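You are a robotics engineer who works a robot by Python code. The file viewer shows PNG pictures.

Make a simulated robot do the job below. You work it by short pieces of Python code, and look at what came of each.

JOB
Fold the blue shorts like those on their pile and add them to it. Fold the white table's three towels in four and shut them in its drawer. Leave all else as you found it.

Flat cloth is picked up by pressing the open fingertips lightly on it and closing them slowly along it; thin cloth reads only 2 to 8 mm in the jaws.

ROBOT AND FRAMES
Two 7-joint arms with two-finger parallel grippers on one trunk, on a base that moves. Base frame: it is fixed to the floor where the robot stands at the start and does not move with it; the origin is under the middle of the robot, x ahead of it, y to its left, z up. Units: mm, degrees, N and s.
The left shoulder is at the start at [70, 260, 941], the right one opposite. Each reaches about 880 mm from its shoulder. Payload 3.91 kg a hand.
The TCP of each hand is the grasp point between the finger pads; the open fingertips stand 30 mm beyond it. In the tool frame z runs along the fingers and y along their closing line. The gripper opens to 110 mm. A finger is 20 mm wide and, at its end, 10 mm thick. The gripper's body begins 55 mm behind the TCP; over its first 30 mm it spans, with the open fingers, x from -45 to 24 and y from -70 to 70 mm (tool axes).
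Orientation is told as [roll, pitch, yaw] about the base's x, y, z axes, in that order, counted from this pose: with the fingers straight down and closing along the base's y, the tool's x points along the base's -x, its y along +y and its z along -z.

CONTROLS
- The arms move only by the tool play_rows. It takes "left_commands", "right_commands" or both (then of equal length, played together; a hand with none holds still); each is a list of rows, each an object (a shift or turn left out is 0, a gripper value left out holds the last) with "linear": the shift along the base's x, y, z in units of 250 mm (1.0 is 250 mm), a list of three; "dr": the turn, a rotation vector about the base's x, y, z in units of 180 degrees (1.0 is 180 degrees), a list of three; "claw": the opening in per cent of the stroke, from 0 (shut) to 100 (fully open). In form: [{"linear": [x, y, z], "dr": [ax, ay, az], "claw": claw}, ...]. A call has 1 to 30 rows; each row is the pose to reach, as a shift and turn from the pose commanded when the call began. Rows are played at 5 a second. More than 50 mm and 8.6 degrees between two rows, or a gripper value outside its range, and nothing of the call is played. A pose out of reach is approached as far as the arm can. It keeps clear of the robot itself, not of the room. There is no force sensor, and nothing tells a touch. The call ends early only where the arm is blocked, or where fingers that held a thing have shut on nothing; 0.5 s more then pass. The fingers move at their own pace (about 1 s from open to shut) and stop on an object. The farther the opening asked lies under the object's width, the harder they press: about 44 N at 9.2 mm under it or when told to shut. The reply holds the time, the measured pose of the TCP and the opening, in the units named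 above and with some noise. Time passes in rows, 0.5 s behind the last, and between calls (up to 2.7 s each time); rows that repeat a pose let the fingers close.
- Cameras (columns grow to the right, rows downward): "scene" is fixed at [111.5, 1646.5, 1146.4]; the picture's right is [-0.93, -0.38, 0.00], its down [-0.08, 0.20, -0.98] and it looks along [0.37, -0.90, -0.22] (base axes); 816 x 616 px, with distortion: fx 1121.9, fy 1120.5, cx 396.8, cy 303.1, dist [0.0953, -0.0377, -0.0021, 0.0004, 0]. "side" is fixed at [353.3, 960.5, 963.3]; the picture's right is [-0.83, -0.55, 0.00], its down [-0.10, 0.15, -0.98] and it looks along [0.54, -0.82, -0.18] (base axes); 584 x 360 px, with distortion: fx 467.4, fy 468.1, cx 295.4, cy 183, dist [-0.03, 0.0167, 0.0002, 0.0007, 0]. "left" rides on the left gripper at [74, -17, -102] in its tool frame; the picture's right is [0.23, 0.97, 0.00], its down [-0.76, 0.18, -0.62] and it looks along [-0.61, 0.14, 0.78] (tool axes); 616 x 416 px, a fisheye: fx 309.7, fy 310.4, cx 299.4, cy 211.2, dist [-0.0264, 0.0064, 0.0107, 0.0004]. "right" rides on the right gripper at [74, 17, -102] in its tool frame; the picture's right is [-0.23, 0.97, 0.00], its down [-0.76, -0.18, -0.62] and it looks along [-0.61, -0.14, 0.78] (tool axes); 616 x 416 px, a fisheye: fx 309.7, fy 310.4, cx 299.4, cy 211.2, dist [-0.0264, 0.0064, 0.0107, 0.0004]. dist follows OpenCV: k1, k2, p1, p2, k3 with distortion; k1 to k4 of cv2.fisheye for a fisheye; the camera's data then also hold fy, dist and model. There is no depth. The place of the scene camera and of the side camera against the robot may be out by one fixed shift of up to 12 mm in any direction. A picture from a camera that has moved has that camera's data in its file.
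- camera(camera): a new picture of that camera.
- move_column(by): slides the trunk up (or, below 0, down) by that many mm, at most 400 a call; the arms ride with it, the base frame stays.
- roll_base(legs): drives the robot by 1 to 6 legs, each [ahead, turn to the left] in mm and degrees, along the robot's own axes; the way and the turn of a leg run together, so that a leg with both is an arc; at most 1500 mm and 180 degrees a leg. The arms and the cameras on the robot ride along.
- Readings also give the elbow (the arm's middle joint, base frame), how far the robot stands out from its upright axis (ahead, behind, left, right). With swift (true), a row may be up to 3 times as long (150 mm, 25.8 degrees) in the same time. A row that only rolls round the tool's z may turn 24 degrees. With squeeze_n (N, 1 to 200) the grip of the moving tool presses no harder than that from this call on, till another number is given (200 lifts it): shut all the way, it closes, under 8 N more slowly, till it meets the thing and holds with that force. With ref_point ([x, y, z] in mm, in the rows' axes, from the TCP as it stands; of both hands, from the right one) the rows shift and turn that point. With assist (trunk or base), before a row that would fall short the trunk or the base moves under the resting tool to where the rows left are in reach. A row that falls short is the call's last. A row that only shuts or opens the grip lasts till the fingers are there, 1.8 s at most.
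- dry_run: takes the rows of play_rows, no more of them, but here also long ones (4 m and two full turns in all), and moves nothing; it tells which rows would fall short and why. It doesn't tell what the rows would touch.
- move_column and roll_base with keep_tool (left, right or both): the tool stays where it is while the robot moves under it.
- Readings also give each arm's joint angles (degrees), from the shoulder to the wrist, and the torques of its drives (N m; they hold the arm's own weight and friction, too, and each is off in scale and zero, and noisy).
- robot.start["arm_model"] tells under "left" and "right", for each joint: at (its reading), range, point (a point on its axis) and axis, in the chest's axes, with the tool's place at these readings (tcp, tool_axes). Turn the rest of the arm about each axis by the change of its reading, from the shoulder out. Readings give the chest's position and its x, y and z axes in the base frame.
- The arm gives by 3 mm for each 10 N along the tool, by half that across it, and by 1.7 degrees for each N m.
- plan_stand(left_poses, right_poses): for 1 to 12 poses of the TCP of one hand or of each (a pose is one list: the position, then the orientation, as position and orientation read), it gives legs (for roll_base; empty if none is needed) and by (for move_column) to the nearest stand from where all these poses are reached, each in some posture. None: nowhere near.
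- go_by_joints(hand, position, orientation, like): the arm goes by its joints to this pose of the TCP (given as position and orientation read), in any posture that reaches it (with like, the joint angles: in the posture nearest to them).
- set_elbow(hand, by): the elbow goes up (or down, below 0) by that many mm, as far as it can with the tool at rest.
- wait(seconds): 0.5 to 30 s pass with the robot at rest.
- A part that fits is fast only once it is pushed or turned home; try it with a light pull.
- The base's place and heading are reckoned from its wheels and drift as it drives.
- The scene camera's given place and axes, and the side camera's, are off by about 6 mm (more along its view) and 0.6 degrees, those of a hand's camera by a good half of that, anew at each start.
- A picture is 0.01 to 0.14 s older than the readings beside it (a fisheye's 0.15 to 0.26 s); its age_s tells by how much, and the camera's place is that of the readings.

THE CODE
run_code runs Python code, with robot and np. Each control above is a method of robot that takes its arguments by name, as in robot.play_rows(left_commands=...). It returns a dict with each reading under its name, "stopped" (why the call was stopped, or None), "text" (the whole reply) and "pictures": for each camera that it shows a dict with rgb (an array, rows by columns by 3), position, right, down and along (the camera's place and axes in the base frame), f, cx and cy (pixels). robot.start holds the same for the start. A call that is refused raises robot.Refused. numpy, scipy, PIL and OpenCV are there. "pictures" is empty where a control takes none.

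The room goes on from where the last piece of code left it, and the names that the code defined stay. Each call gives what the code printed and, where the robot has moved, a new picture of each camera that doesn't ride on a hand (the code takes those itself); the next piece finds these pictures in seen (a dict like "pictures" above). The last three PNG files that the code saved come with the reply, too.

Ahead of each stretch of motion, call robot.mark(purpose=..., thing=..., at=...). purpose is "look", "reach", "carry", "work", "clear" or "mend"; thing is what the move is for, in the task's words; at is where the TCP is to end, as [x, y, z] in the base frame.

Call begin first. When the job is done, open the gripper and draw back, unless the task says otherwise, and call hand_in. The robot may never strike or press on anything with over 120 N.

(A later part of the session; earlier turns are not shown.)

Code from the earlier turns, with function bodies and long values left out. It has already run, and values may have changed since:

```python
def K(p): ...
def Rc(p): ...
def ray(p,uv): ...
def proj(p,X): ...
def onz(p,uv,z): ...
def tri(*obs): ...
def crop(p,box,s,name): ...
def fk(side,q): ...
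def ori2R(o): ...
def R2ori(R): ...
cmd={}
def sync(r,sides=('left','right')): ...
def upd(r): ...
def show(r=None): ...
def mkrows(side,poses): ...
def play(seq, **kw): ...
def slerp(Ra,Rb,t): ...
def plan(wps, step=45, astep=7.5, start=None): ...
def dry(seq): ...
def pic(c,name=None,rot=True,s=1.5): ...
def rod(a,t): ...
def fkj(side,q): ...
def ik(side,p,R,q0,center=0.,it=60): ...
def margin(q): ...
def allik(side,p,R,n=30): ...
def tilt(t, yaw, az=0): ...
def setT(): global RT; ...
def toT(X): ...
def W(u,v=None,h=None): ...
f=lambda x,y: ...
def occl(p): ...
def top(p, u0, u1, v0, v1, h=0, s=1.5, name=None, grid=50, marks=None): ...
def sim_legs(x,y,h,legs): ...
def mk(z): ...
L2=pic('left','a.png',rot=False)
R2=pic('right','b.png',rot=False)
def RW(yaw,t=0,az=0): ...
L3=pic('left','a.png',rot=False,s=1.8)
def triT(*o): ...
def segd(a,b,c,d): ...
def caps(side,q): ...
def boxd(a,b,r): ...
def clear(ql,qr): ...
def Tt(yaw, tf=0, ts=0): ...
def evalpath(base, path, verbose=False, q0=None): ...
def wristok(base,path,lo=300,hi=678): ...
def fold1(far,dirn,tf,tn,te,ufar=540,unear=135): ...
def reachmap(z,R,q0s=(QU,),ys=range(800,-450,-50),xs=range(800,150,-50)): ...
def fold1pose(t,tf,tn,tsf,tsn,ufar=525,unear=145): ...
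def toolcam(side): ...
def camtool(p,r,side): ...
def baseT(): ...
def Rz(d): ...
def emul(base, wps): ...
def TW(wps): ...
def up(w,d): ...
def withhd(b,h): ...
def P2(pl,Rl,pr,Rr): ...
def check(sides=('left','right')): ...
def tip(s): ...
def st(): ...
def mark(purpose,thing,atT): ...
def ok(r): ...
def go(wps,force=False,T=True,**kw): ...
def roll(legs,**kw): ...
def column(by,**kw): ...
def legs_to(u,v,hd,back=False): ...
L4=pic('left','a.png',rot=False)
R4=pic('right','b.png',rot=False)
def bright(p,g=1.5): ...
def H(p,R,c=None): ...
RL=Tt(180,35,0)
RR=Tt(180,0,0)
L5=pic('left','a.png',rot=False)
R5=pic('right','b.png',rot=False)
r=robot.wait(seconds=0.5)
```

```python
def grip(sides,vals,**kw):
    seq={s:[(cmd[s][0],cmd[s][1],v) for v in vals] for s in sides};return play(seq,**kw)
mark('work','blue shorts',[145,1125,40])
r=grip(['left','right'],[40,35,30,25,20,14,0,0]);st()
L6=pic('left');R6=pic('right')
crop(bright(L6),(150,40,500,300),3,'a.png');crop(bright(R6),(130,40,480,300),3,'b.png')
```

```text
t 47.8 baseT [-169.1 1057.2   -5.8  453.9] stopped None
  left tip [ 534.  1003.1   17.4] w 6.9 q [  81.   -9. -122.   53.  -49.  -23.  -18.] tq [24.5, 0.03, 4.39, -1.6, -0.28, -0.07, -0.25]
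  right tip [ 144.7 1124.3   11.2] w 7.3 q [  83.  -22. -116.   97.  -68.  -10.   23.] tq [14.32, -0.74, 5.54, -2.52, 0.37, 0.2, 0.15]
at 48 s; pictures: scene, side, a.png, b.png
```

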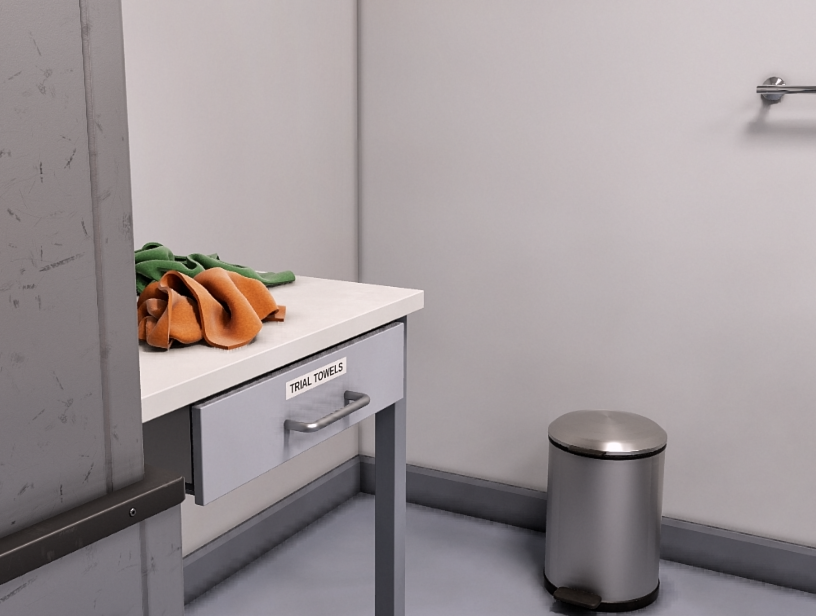

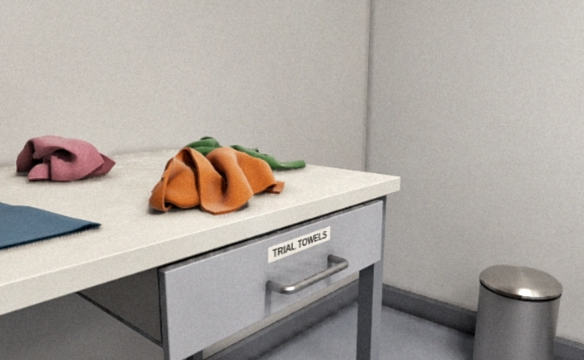

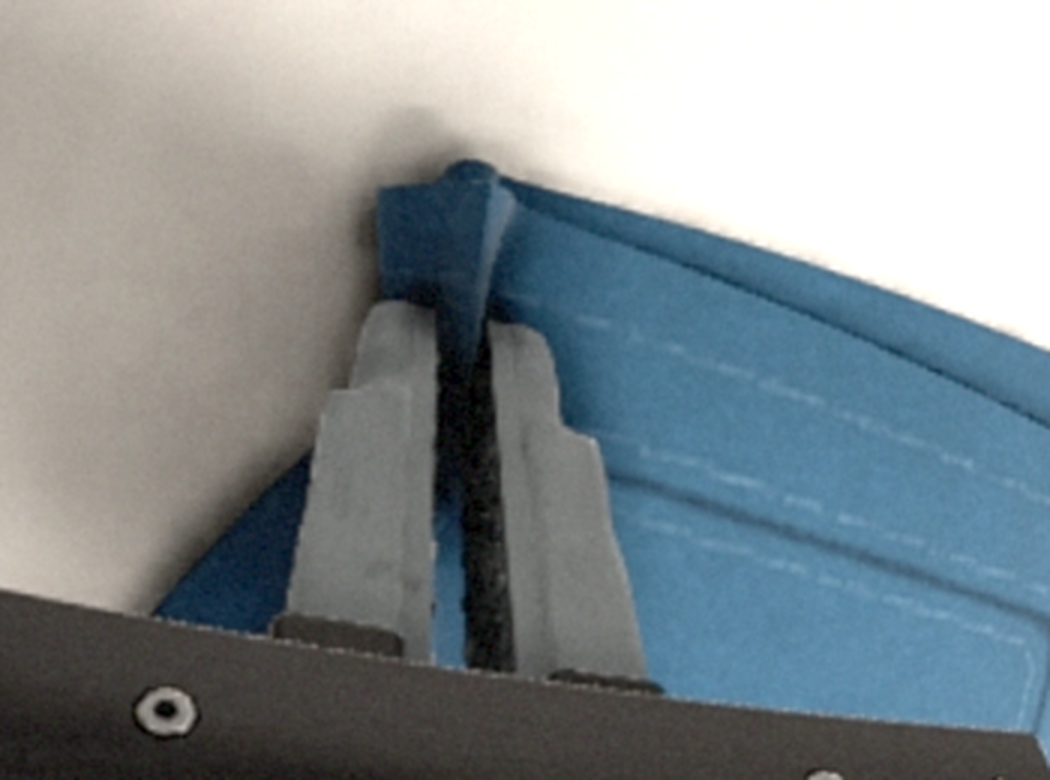

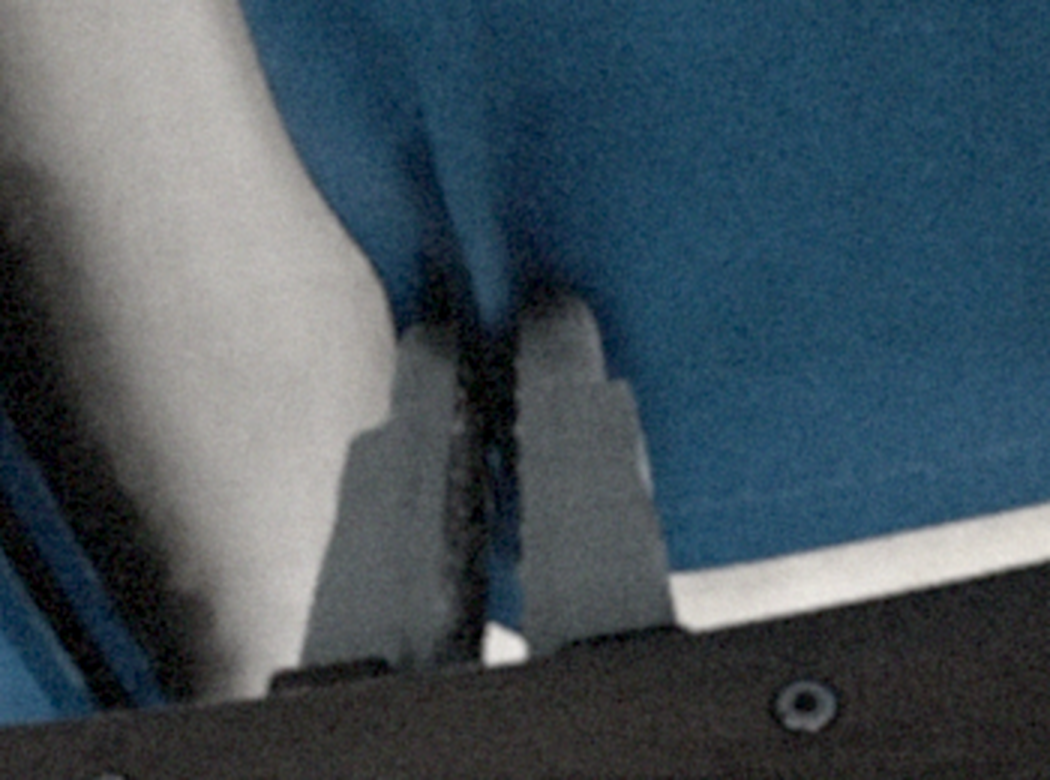

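```python
def f1(t,tsf,tsn,tf=35,hend=(32,30)):
    w={}
    for s,u,vc,d,h0,he,tt,ts in (('left',535,858,147,17,hend[0],tf,tsf),('right',145,862,263,11,hend[1],0,tsn)):
        v=vc+d*(0.65*(1-2*t)+0.35*np.cos(np.pi*t));h=h0*(1-t)+he*t+0.76*d*np.sin(np.pi*t)
        w[s]=H([u,v,h],Tt(180,tt,ts),0)
    return w
mark('work','blue shorts',f1(.4,0,10)['right'][0])
go([dict(f1(t,0,25*t),n=2) for t in (.08,.16,.24,.32,.4)]);st()
L7=pic('left');R7=pic('right')
crop(bright(L7),(0,0,616,300),1.8,'a.png');crop(bright(R7),(0,0,616,300),1.8,'b.png')
```

```text
10 rows; every row is in reach
t 50.4 baseT [-167.4 1058.3   -5.8  453.8] stopped None
  left tip [534.8 893.8 129.5] w 6.6 q [ 81. -24. -86.  24. -60. -36. -47.] tq [31.24, -2.6, 4.31, 1.66, 1.27, -0.64, -0.25]
  right tip [145.  924.3 209. ] w 4.2 q [ 116.   18. -111.  144.  -54.    0.   27.] tq [17.74, 2.22, 6.66, -4.17, 0.29, 0.17, 0.04]
at 52 s; pictures: scene, side, a.png, b.png
```

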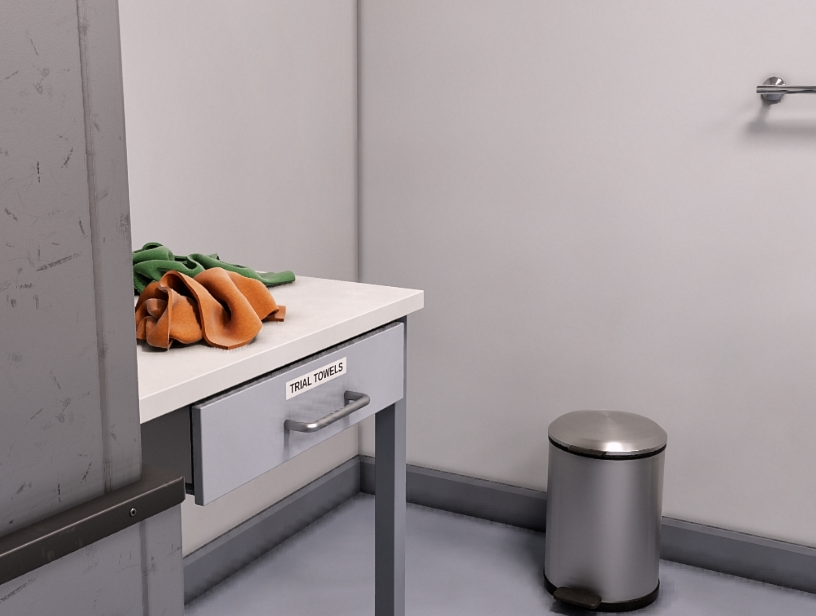

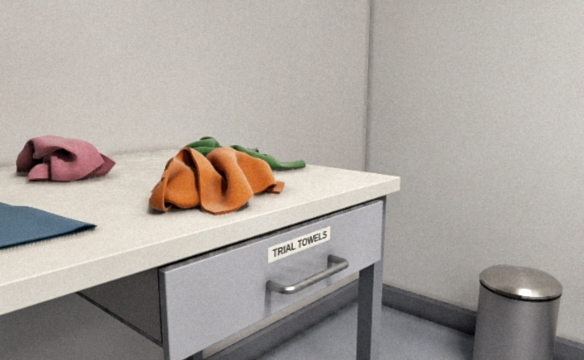

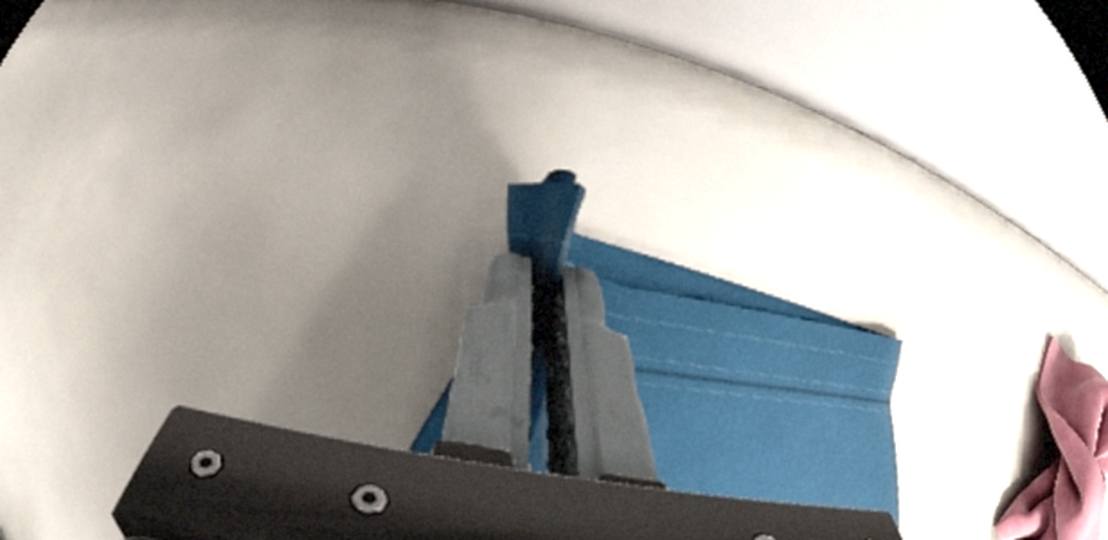

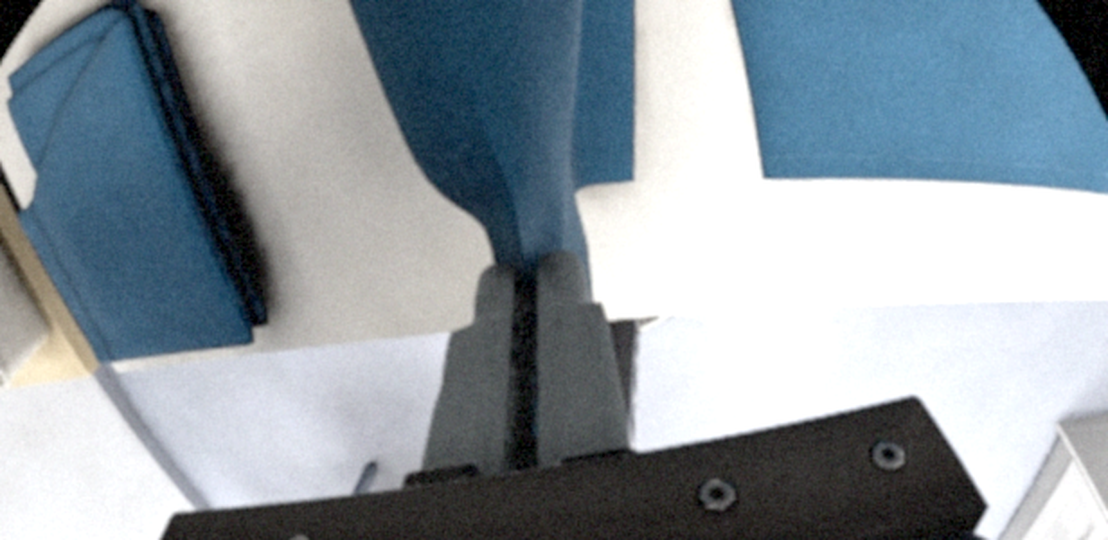

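```python
print('waistR',toT(onz(L7,(901/1.8,341/1.8),805)),'hem in',toT(onz(R7,[(633/1.8,180/1.8),(763/1.8,177/1.8)],800)))
b=baseT();wm=f1(.4,0,10)
for leg in [(50,-33),(30,-30)]:
    wps=[]
    for k in (.25,.5,.75,1):
        b2=sim_legs(*b[:3],[(leg[0]*k,leg[1]*k)])+(b[3],);wps+=emul(b2,[wm])
    wps+=emul(b2,[f1(.6,5,20),f1(.8,10,30),f1(1,15,35)])
    print(np.round(b2));dry(plan(wps,step=45,astep=8))
```

```text
waistR [571.4 650.   14. ] hem in [[104.8 909.    9. ]
 [ 99.2 828.6   9. ]]
[-122. 1040.  -39.  454.]
23 rows; every row is in reach
[-140. 1048.  -36.  454.]
23 rows; left hand would fall short: row 23 (row 23: the arm is stretched; short by 4.0 mm and 0.0 degrees; the last pose is in reach with the trunk moved by -50.0 mm; with assist the robot looks for a place from which the rows are in reach)
at 52 s; pictures: scene, side
```

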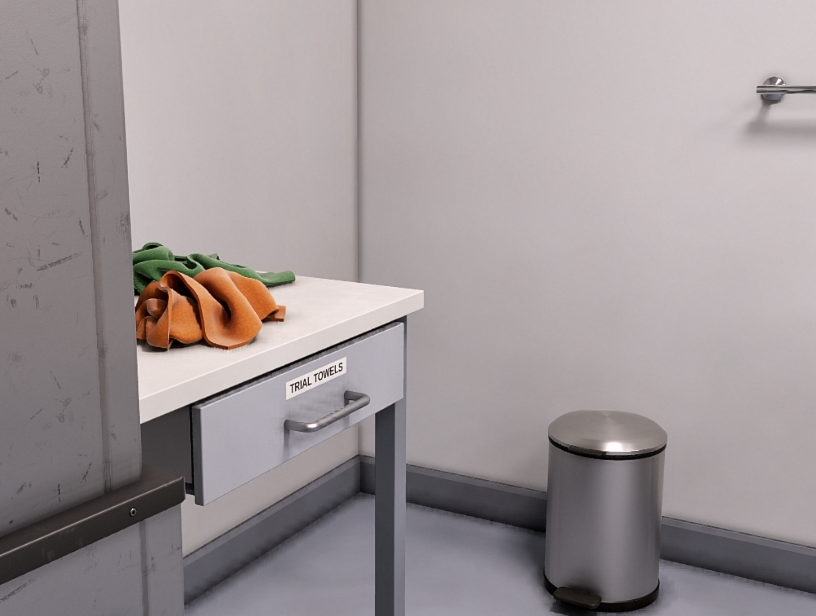

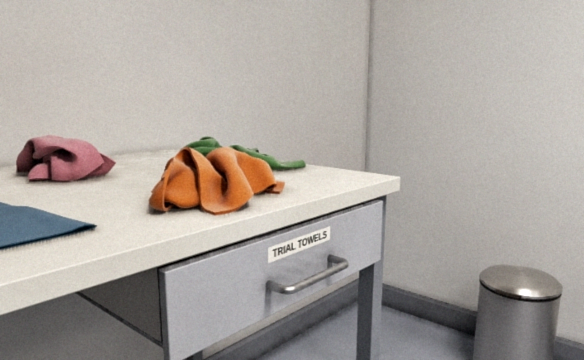

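```python
mark('work','blue shorts',f1(1,15,35)['right'][0])
r=roll([(50,-33)],keep_tool='both');st()
if not r['stopped']:
    go([dict(f1(t,15*(t-.4)/.6,10+25*(t-.4)/.6),n=2) for t in (.5,.6,.7,.8,.88)]);st()
L8=pic('left');R8=pic('right')
crop(bright(L8),(0,0,616,300),1.8,'a.png');crop(bright(R8),(0,0,616,300),1.8,'b.png')
```

```text
t 57.5 baseT [-121.6 1039.2  -38.8  454. ] stopped None
  left tip [534.9 894.5 129. ] w 6.6 q [  94.   26. -112.  102.  -84.  -32.   28.] tq [29.05, 0.06, 7.54, -0.37, -0.61, -0.91, -0.25]
  right tip [145.1 925.1 208.8] w 4.2 q [ 114.  -11. -103.  122.  -52.   10.    6.] tq [17.22, 5.5, 7.68, -5.06, 0.37, 0.13, 0.13]
10 rows; every row is in reach
t 61.0 baseT [-121.9 1038.8  -38.7  455.8] stopped None
  left tip [534.8 737.   71.3] w 6.3 q [  85.  -11. -129.   38.  -74.   -8.    1.] tq [32.54, -0.76, 3.09, -3.87, -0.46, -0.85, -0.34]
  right tip [144.9 646.  101. ] w 4.2 q [  97.   29. -122.  100.  -44.   26.  -55.] tq [22.77, 0.79, 8.2, -3.75, 0.45, 0.55, 0.16]
at 61 s; pictures: scene, side, a.png, b.png
```

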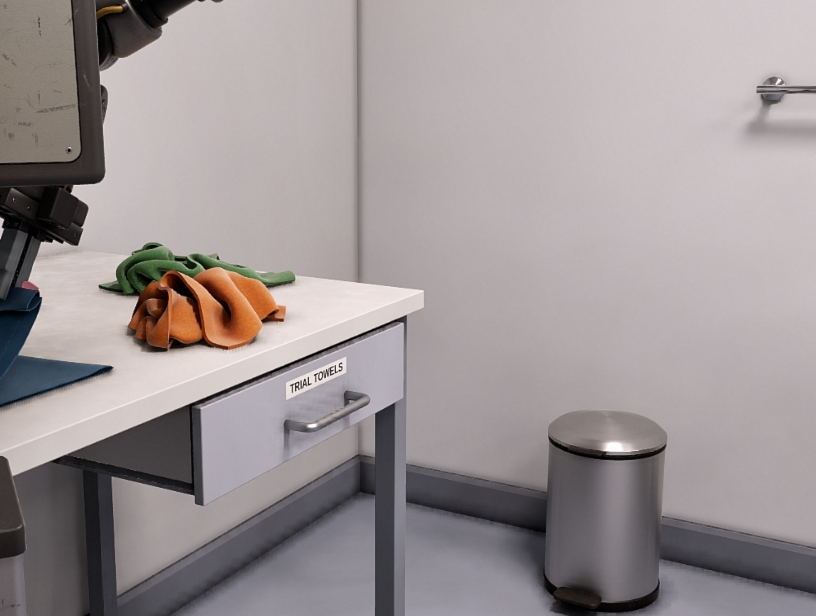

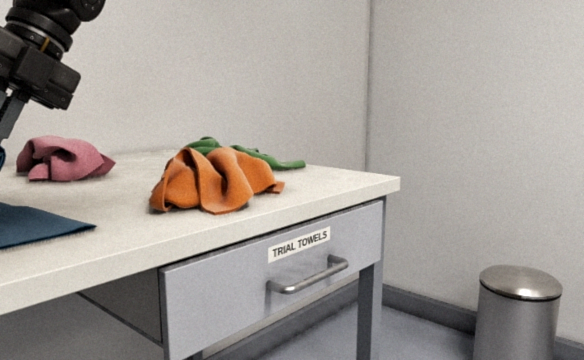

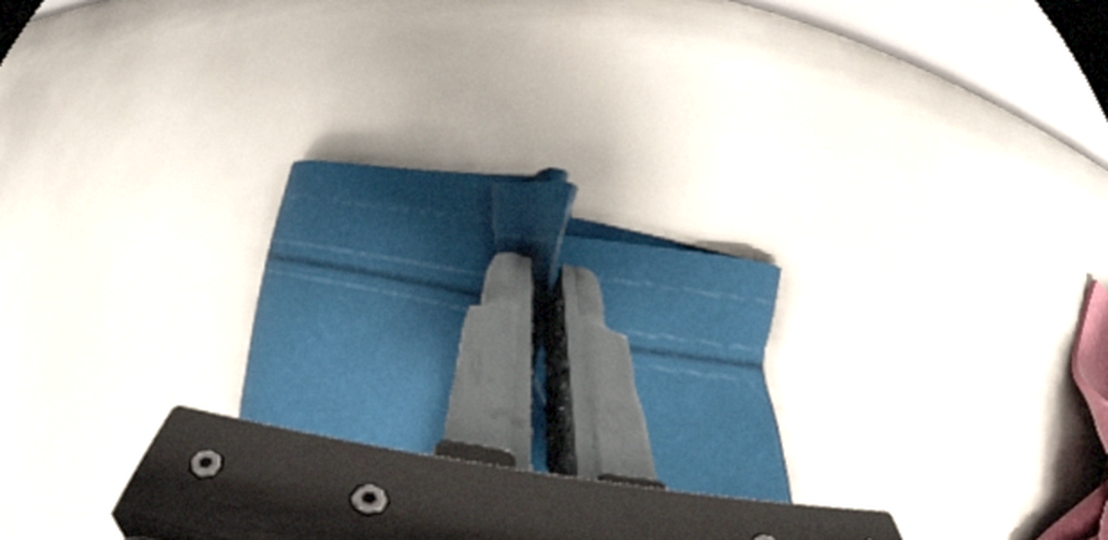

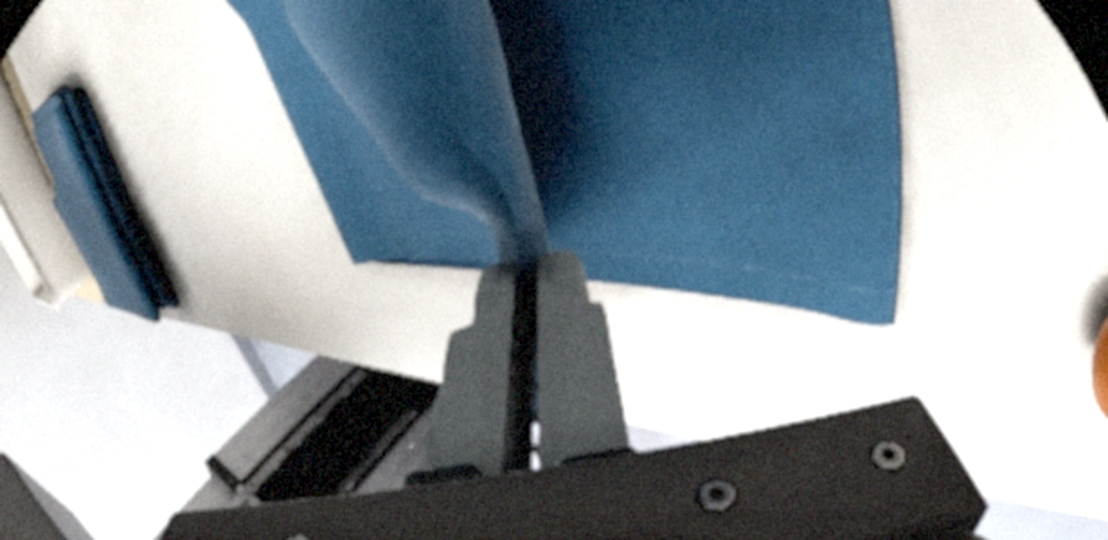

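```python
print('waist corner',toT(onz(L8,[(780/1.8,267/1.8),(763/1.8,360/1.8),(790/1.8,500/1.8)],805)),'fold',toT(onz(L8,[(294/1.8,162/1.8),(240/1.8,417/1.8)],811)))
print('hem',toT(onz(R8,[(893/1.8,323/1.8),(901/1.8,200/1.8),(890/1.8,0)],803)),'inner',toT(onz(R8,[(355/1.8,262/1.8),(250/1.8,30/1.8)],805)))
_=top(bright(R8,1.3),30,330,500,950,12,2,'a.png');_=top(bright(L8,1.3),430,650,600,950,16,2.5,'b.png')
```

```text
waist corner [[571.2 651.7  14. ]
 [533.7 652.9  14. ]
 [481.6 628.4  14. ]] fold [[581.1 855.9  20. ]
 [470.4 858.5  20. ]]
hem [[ 91.4 546.7  12. ]
 [143.4 549.1  12. ]
 [212.5 552.6  12. ]] inner [[100.3 846.   14. ]
 [263.1 861.4  14. ]]
at 61 s; pictures: a.png, b.png
```

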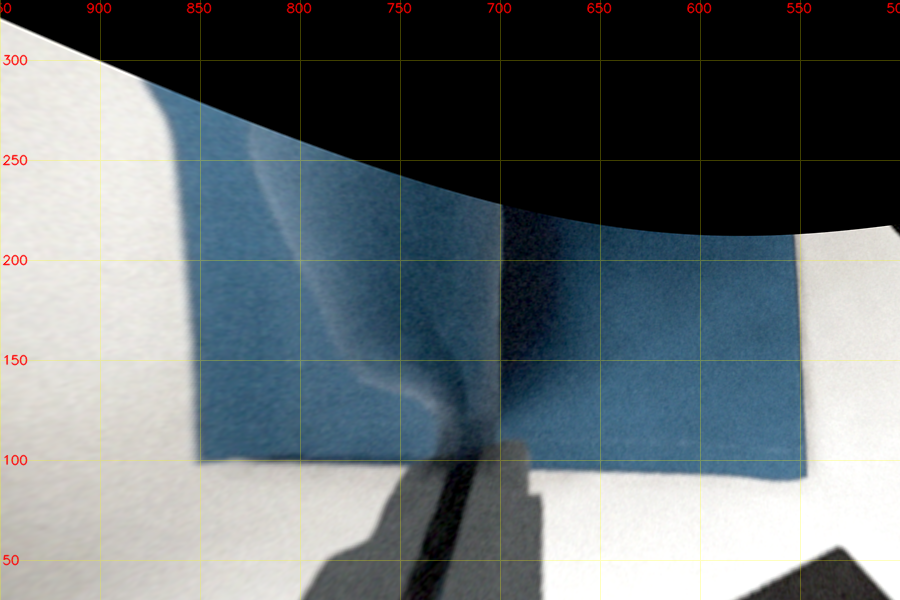

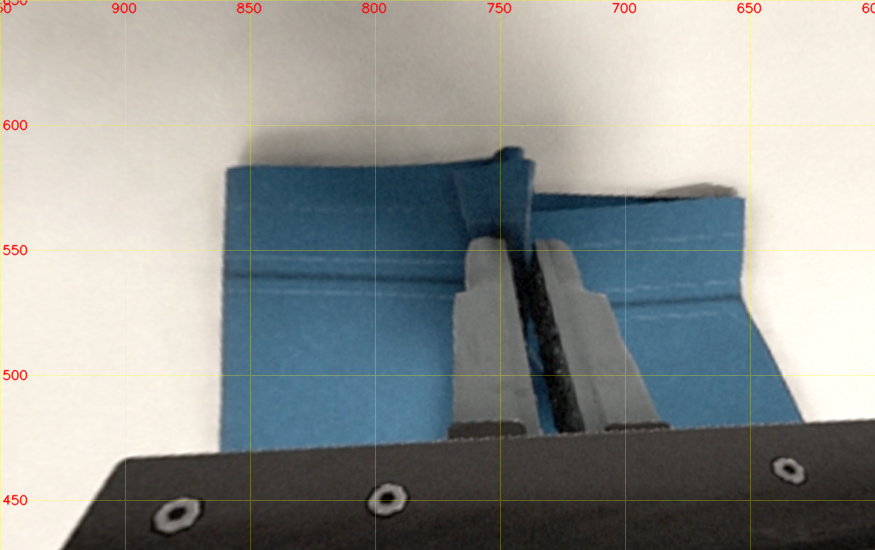

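```python
RLe=Tt(180,35,12);RRe=Tt(180,0,25)
mark('work','blue shorts',[145,595,60])
go([{'left':H([533,722,48],RLe,0),'right':H([146,622,58],Tt(180,0,28),0),'n':2},{'left':H([533,711,33],RLe,0),'right':H([146,605,30],RRe,0),'n':2},
    {'left':H([533,709,34],RLe,26),'right':H([146,602,32],RRe,26),'n':1},{'n':2,'left':(None,None,26),'right':(None,None,26)}] if False else
   [{'left':H([533,722,48],RLe,0),'right':H([146,622,58],Tt(180,0,28),0),'n':2},{'left':H([533,711,33],RLe,0),'right':H([146,605,30],RRe,0),'n':2},
    {'left':H([533,711,33],RLe,0),'right':H([146,605,30],RRe,0),'n':1},{'left':H([533,711,33],RLe,28),'right':H([146,605,30],RRe,28),'n':1}]);st()
L9=pic('left');R9=pic('right')
crop(bright(L9),(0,0,616,300),1.8,'a.png');crop(bright(R9),(0,0,616,300),1.8,'b.png')
```

```text
6 rows; every row is in reach
t 65.8 baseT [-121.8 1039.1  -38.7  454.6] stopped None
  left tip [532.6 710.7  33.5] w 31.4 q [ 67.  -8. -62.  23. -54. -70. -54.] tq [31.63, -3.5, 3.69, 4.74, 0.57, -0.65, -0.3]
  right tip [146.2 605.1  30.4] w 31.2 q [  91.   27. -126.   90.  -43.   23.  -63.] tq [23.92, 1.46, 7.41, -3.83, 0.38, 0.45, 0.13]
at 66 s; pictures: scene, side, a.png, b.png
```

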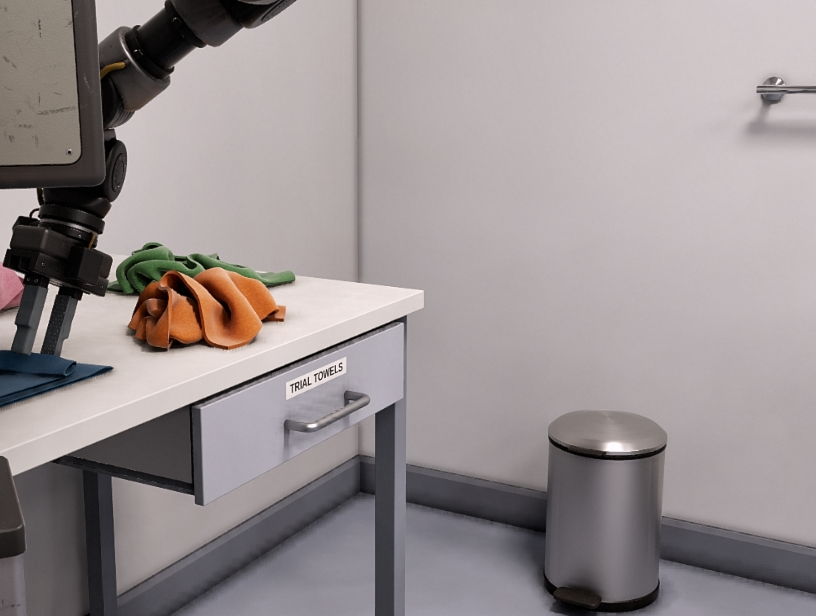

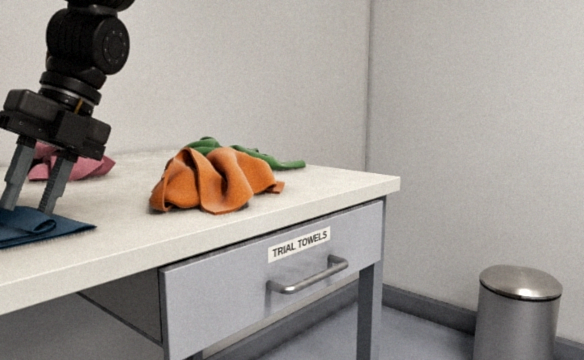

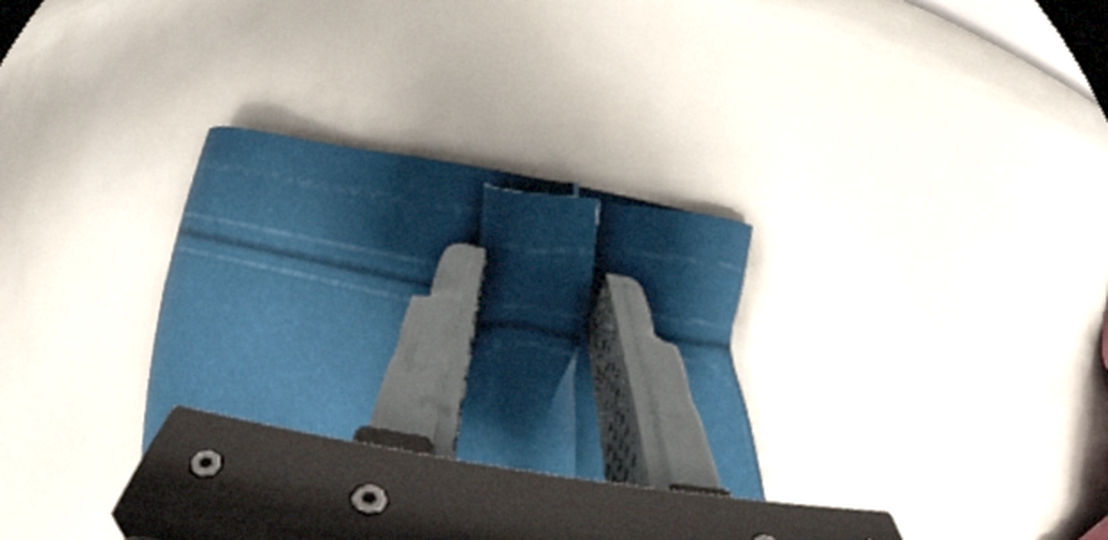

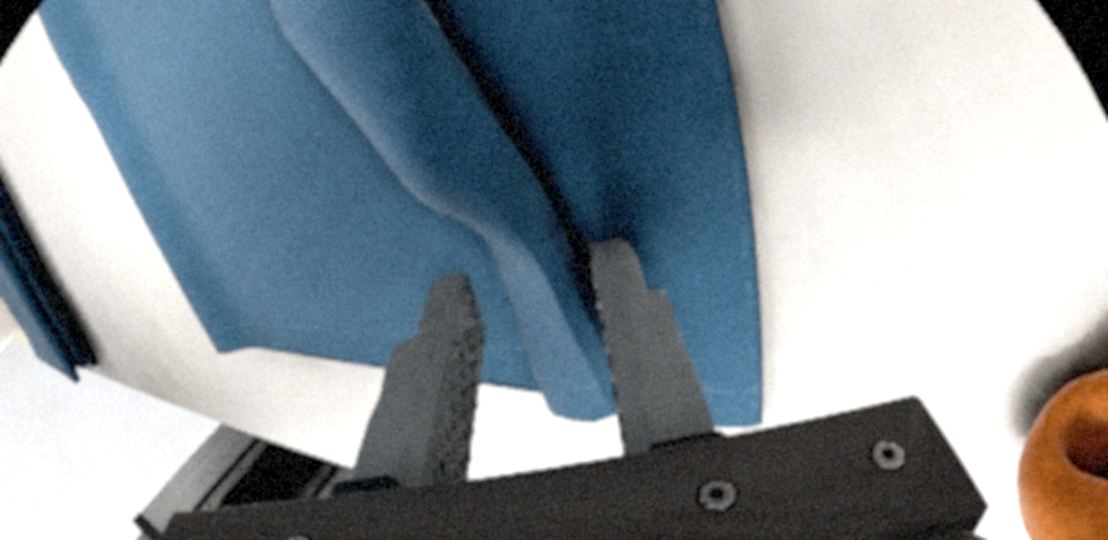

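```python
_=top(bright(R9,1.5),50,330,500,900,22,2.4,'a.png');_=top(bright(L9,1.5),430,620,600,900,22,3,'b.png')
crop(bright(seen['scene'],1.2),(0,300,160,420),6,'c.png')
```

```text
at 66 s; pictures: a.png, b.png, c.png
```

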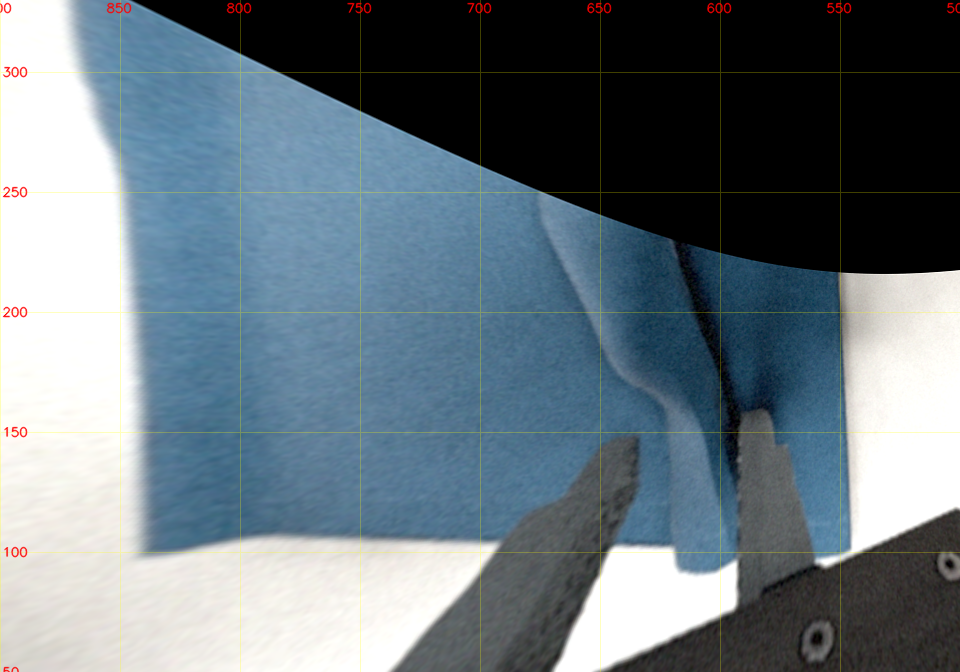

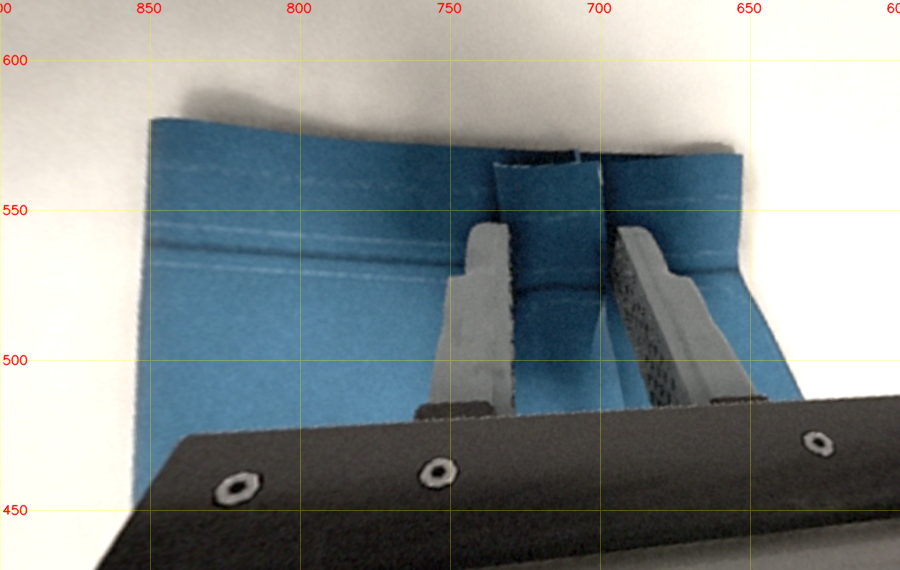

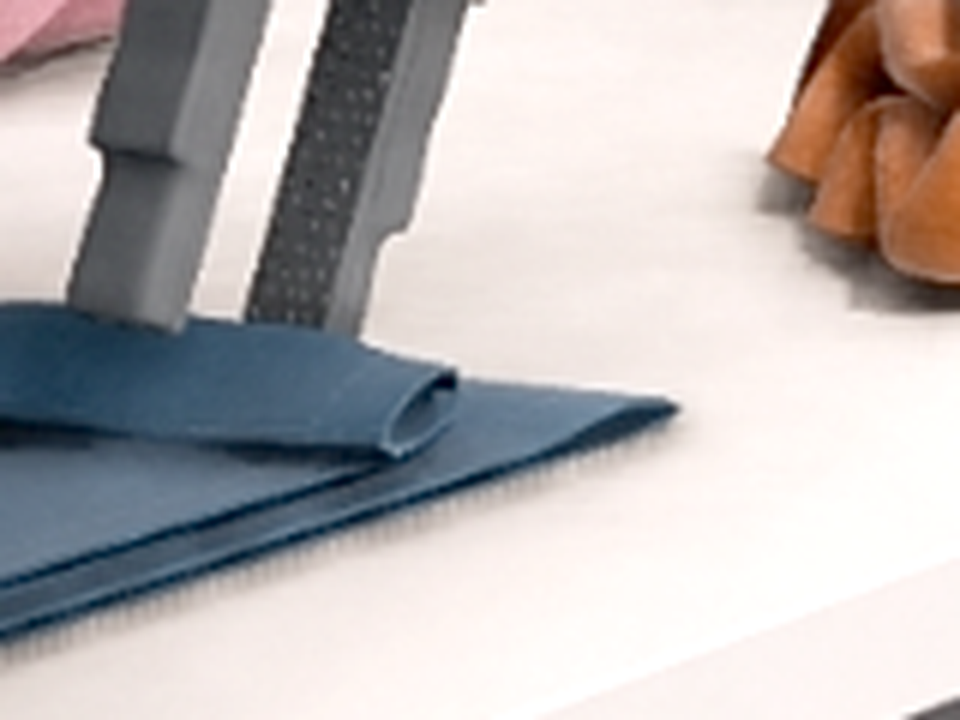

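```python
mark('work','blue shorts',[150,535,55])
go([{'left':H([533,720,34],Tt(180,35,2),28),'right':H([146,614,29],Tt(180,0,8),28),'n':2},
    {'left':H([533,720,27],Tt(180,35,-5),28),'right':H([146,614,21],Tt(180,0,-5),28),'n':2},
    {'left':H([530,650,29],Tt(180,35,-14),28),'right':H([155,540,22],Tt(180,0,-8),28),'n':6},
    {'left':H([520,640,75],Tt(180,35,-18),28),'right':H([165,530,70],Tt(180,0,-8),28),'n':2}]);st()
L10=pic('left');R10=pic('right')
crop(bright(L10),(0,0,616,300),1.8,'a.png');crop(bright(R10),(0,0,616,300),1.8,'b.png')
```

```text
13 rows; every row is in reach
t 68.8 baseT [-121.9 1039.1  -38.7  453.7] stopped None
  left tip [520.  640.8  75.1] w 30.2 q [ 64.   4. -64.  54. -50. -64. -35.] tq [32.55, -3.36, 6.34, 4.07, 1.26, -0.35, -0.33]
  right tip [165.4 530.   70. ] w 31.2 q [  97.   21. -122.   97.  -64.   -4.  -54.] tq [24.31, 0.78, 7.14, -3.86, -0.25, -0.1, 0.17]
at 69 s; pictures: scene, side, a.png, b.png
```

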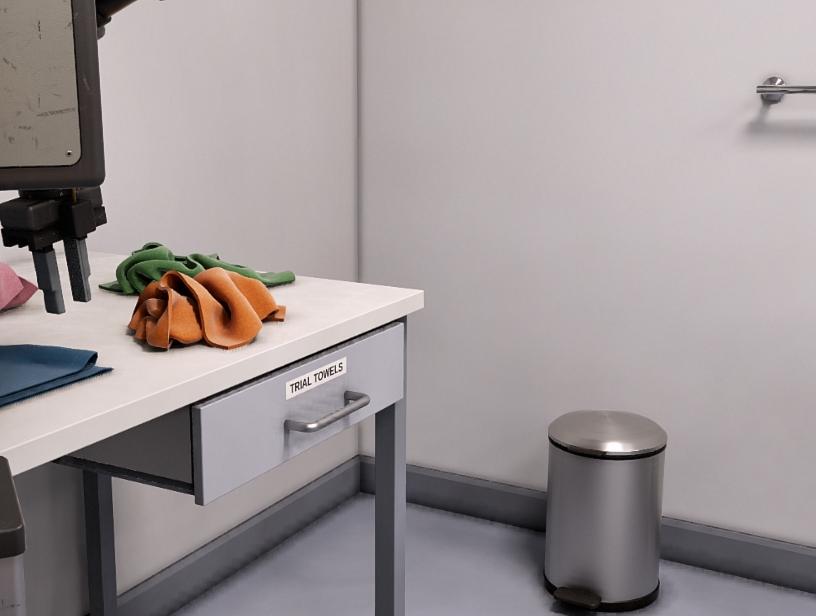

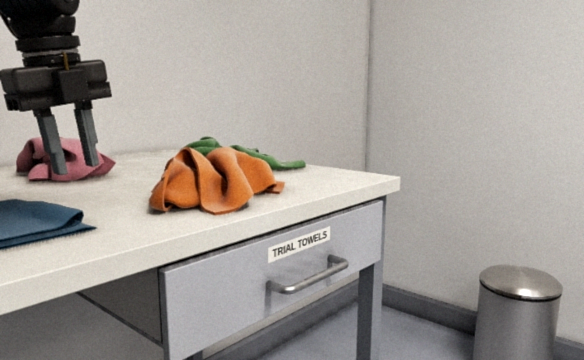

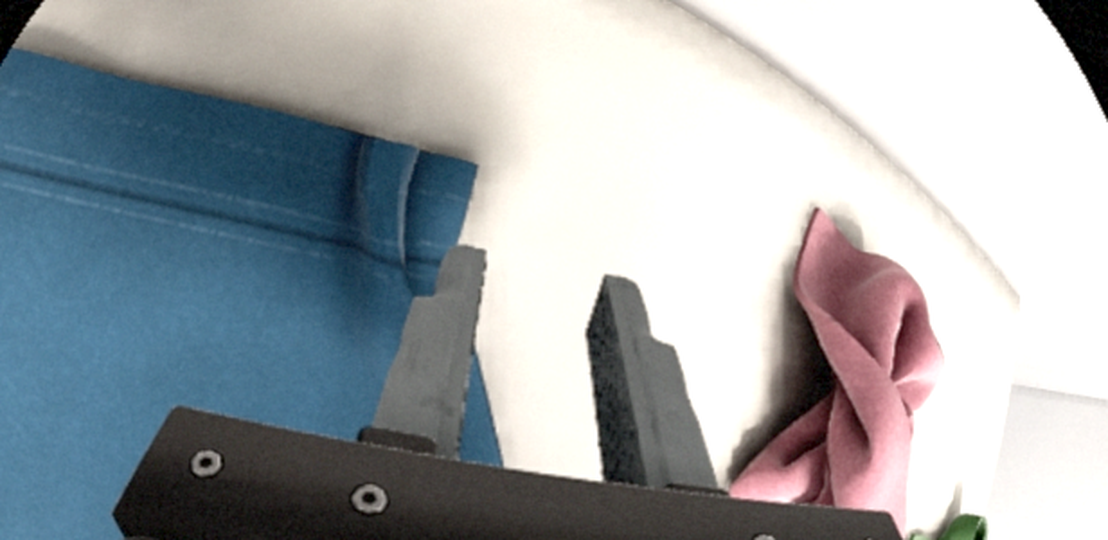

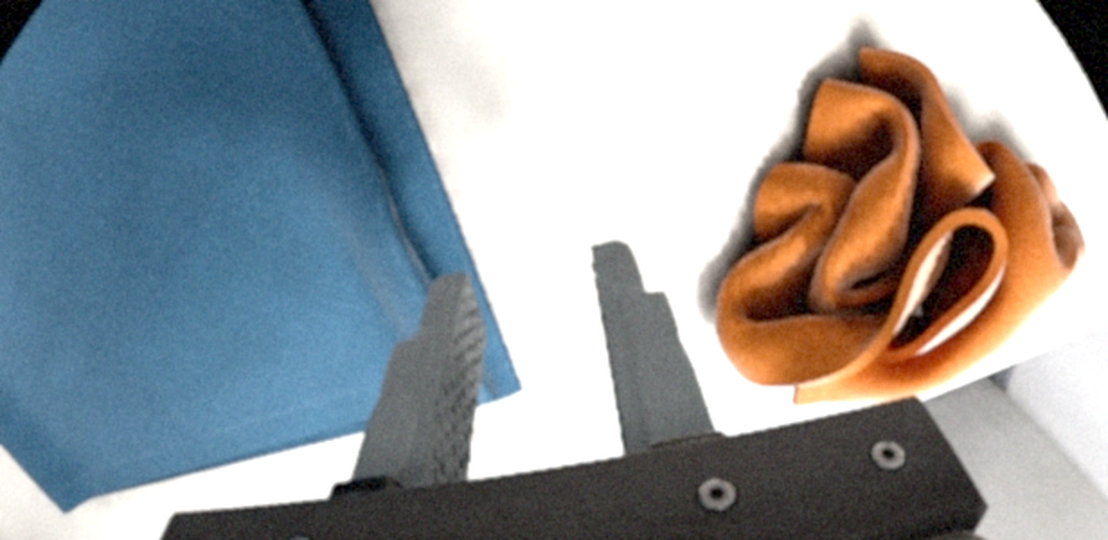

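```python
R90=Tt(90)
mark('reach','blue shorts',[300,610,230])
go([{'left':H([430,740,170],Tt(150,20,-10),50),'right':H([230,530,150],Tt(140,0,-8),50)},{'left':H([310,830,220],R90,70),'right':H([295,570,220],Tt(90,0,-10),70)}]);st()
L11=pic('left');R11=pic('right')
_=top(bright(R11,1.5),50,620,500,920,16,1.8,'a.png');_=top(bright(L11,1.5),50,620,650,1000,16,1.8,'b.png')
```

```text
15 rows; every row is in reach
t 72.6 baseT [-121.6 1039.4  -38.7  453.7] stopped None
  left tip [309.6 830.8 220.2] w 77.2 q [ 113.   15. -111.  112.  -68.   15.  -45.] tq [26.38, 0.48, 7.74, -2.07, 0.0, -0.12, -0.2]
  right tip [295.4 570.1 219.6] w 77.2 q [ 111.    1. -121.   73.  -72.   20.   32.] tq [25.79, 3.26, 6.14, -6.94, -0.22, -0.07, 0.1]
at 73 s; pictures: scene, side, a.png, b.png
```

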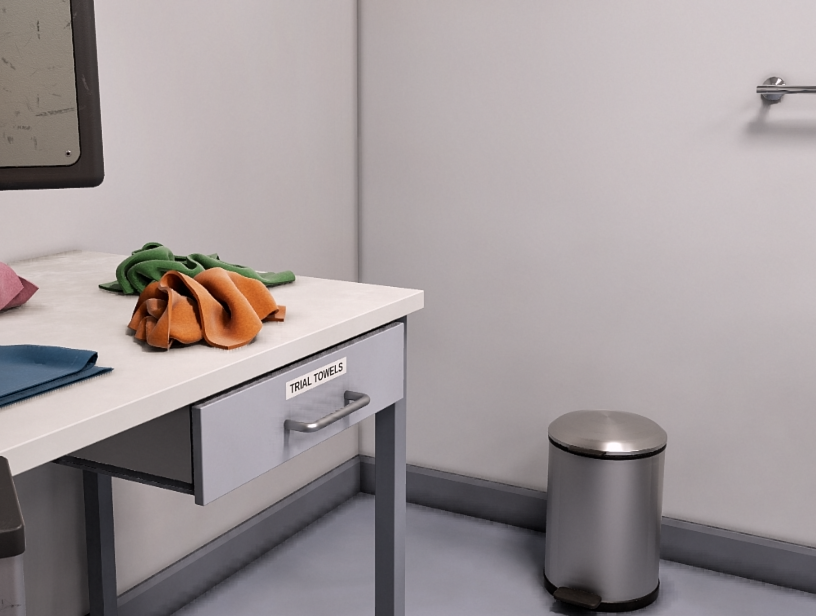

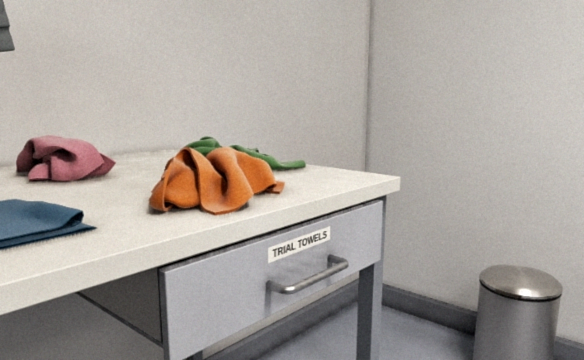

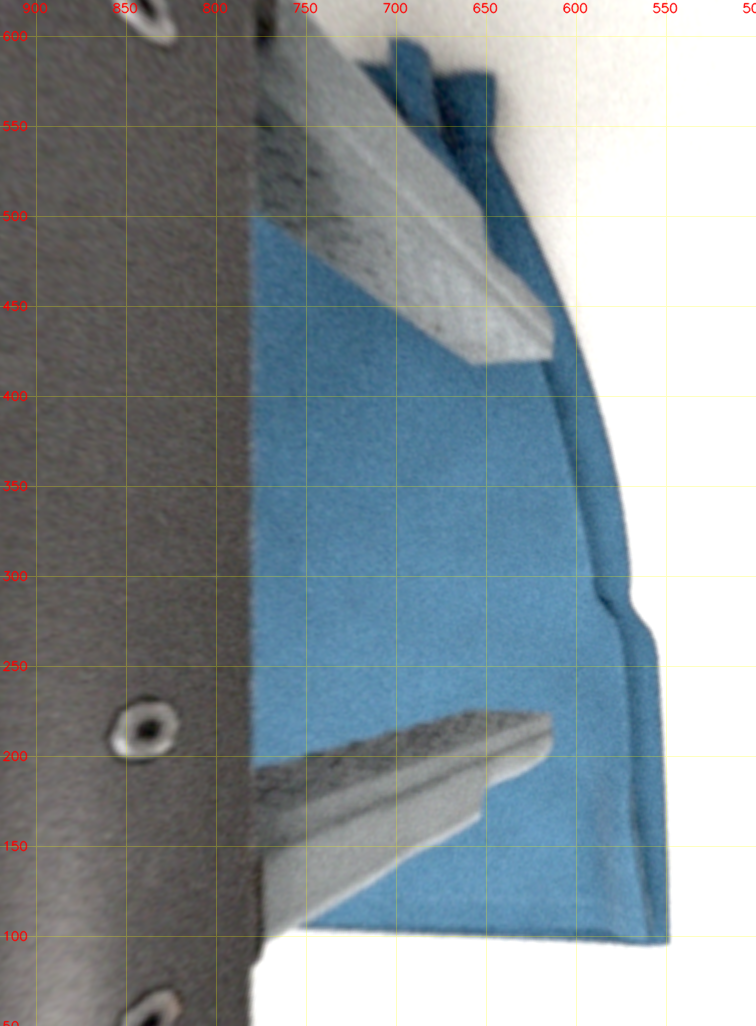

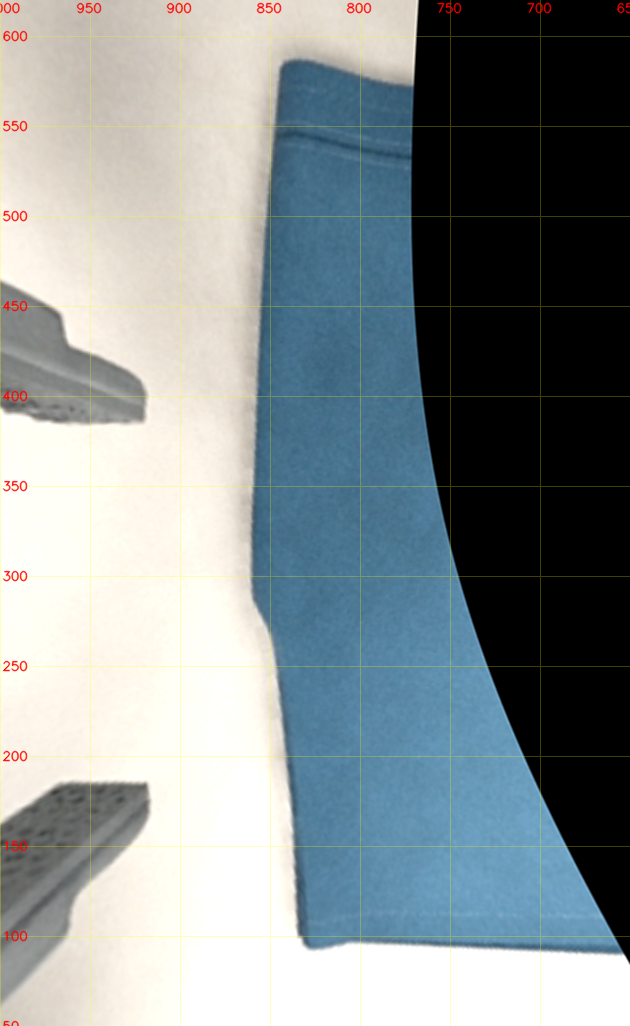

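```python
mark('reach','blue shorts',[300,612,42])
go([{'left':H([301,826,50],R90,70),'right':H([300,613,50],R90,70)},{'left':H([301,826,11.5],R90,70),'right':H([300,613,11.5],R90,70),'step':15}]);st()
```

```text
7 rows; every row is in reach
t 74.5 baseT [-123.2 1040.2  -38.7  455.3] stopped None
  left tip [300.4 826.   13.8] w 77.2 q [  89.    9. -122.   99.  -58.   -6.  -52.] tq [23.08, 0.29, 6.49, 1.2, 0.15, 0.15, -0.28]
  right tip [300.1 613.7  13.5] w 77.2 q [  87.   -2. -124.   59.  -58.   14.   28.] tq [23.57, 0.4, 4.87, -4.95, 0.11, 0.19, 0.14]
at 75 s; pictures: scene, side
```

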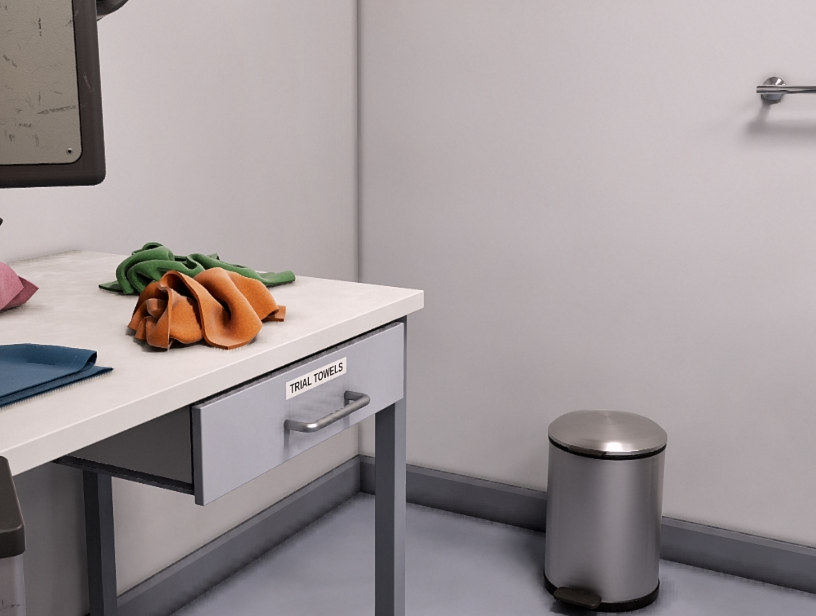

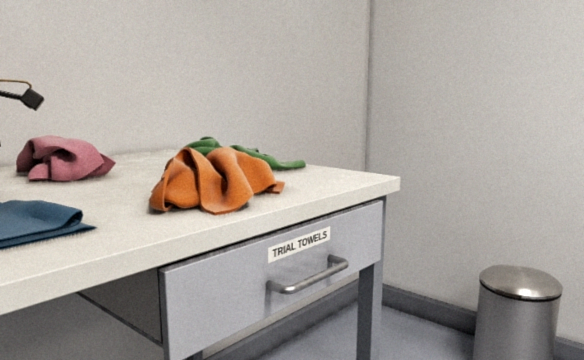

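```python
mark('work','blue shorts',[300,612,40])
go([{'left':H([301,826,10],R90,22),'right':H([300,613,10],R90,22),'n':8},{'left':(None,None,0),'right':(None,None,0)}]);st()
L12=pic('left');R12=pic('right')
crop(bright(L12),(0,0,616,300),1.8,'a.png');crop(bright(R12),(0,0,616,300),1.8,'b.png')
```

```text
Traceback (most recent call last):
  File "code42", line 3, in <module>
    go([{'left':H([301,826,10],R90,22),'right':H([300,613,10],R90,22),'n':8},{'left':(None,None,0),'right':(None,None,0)}]);st()
    ~~^^^^^^^^^^^^^^^^^^^^^^^^^^^^^^^^^^^^^^^^^^^^^^^^^^^^^^^^^^^^^^^^^^^^^^^^^^^^^^^^^^^^^^^^^^^^^^^^^^^^^^^^^^^^^^^^^^^^^
  File "code28", line 15, in go
    seq=plan(TW(wps) if T else wps,**pk)
             ~~^^^^^
  File "code24", line 18, in TW
    def TW(wps): return emul(baseT(),wps)
                        ~~~~^^^^^^^^^^^^^
  File "code24", line 14, in emul
    o[k]=(W(p),RT@R@v[1])+tuple(v[2:])
               ~~~~^~~~~
ValueError: matmul: Input operand 1 does not have enough dimensions (has 0, gufunc core with signature (n?,k),(k,m?)->(n?,m?) requires 1)
at 75 s; pictures: none, as the robot has not moved
```

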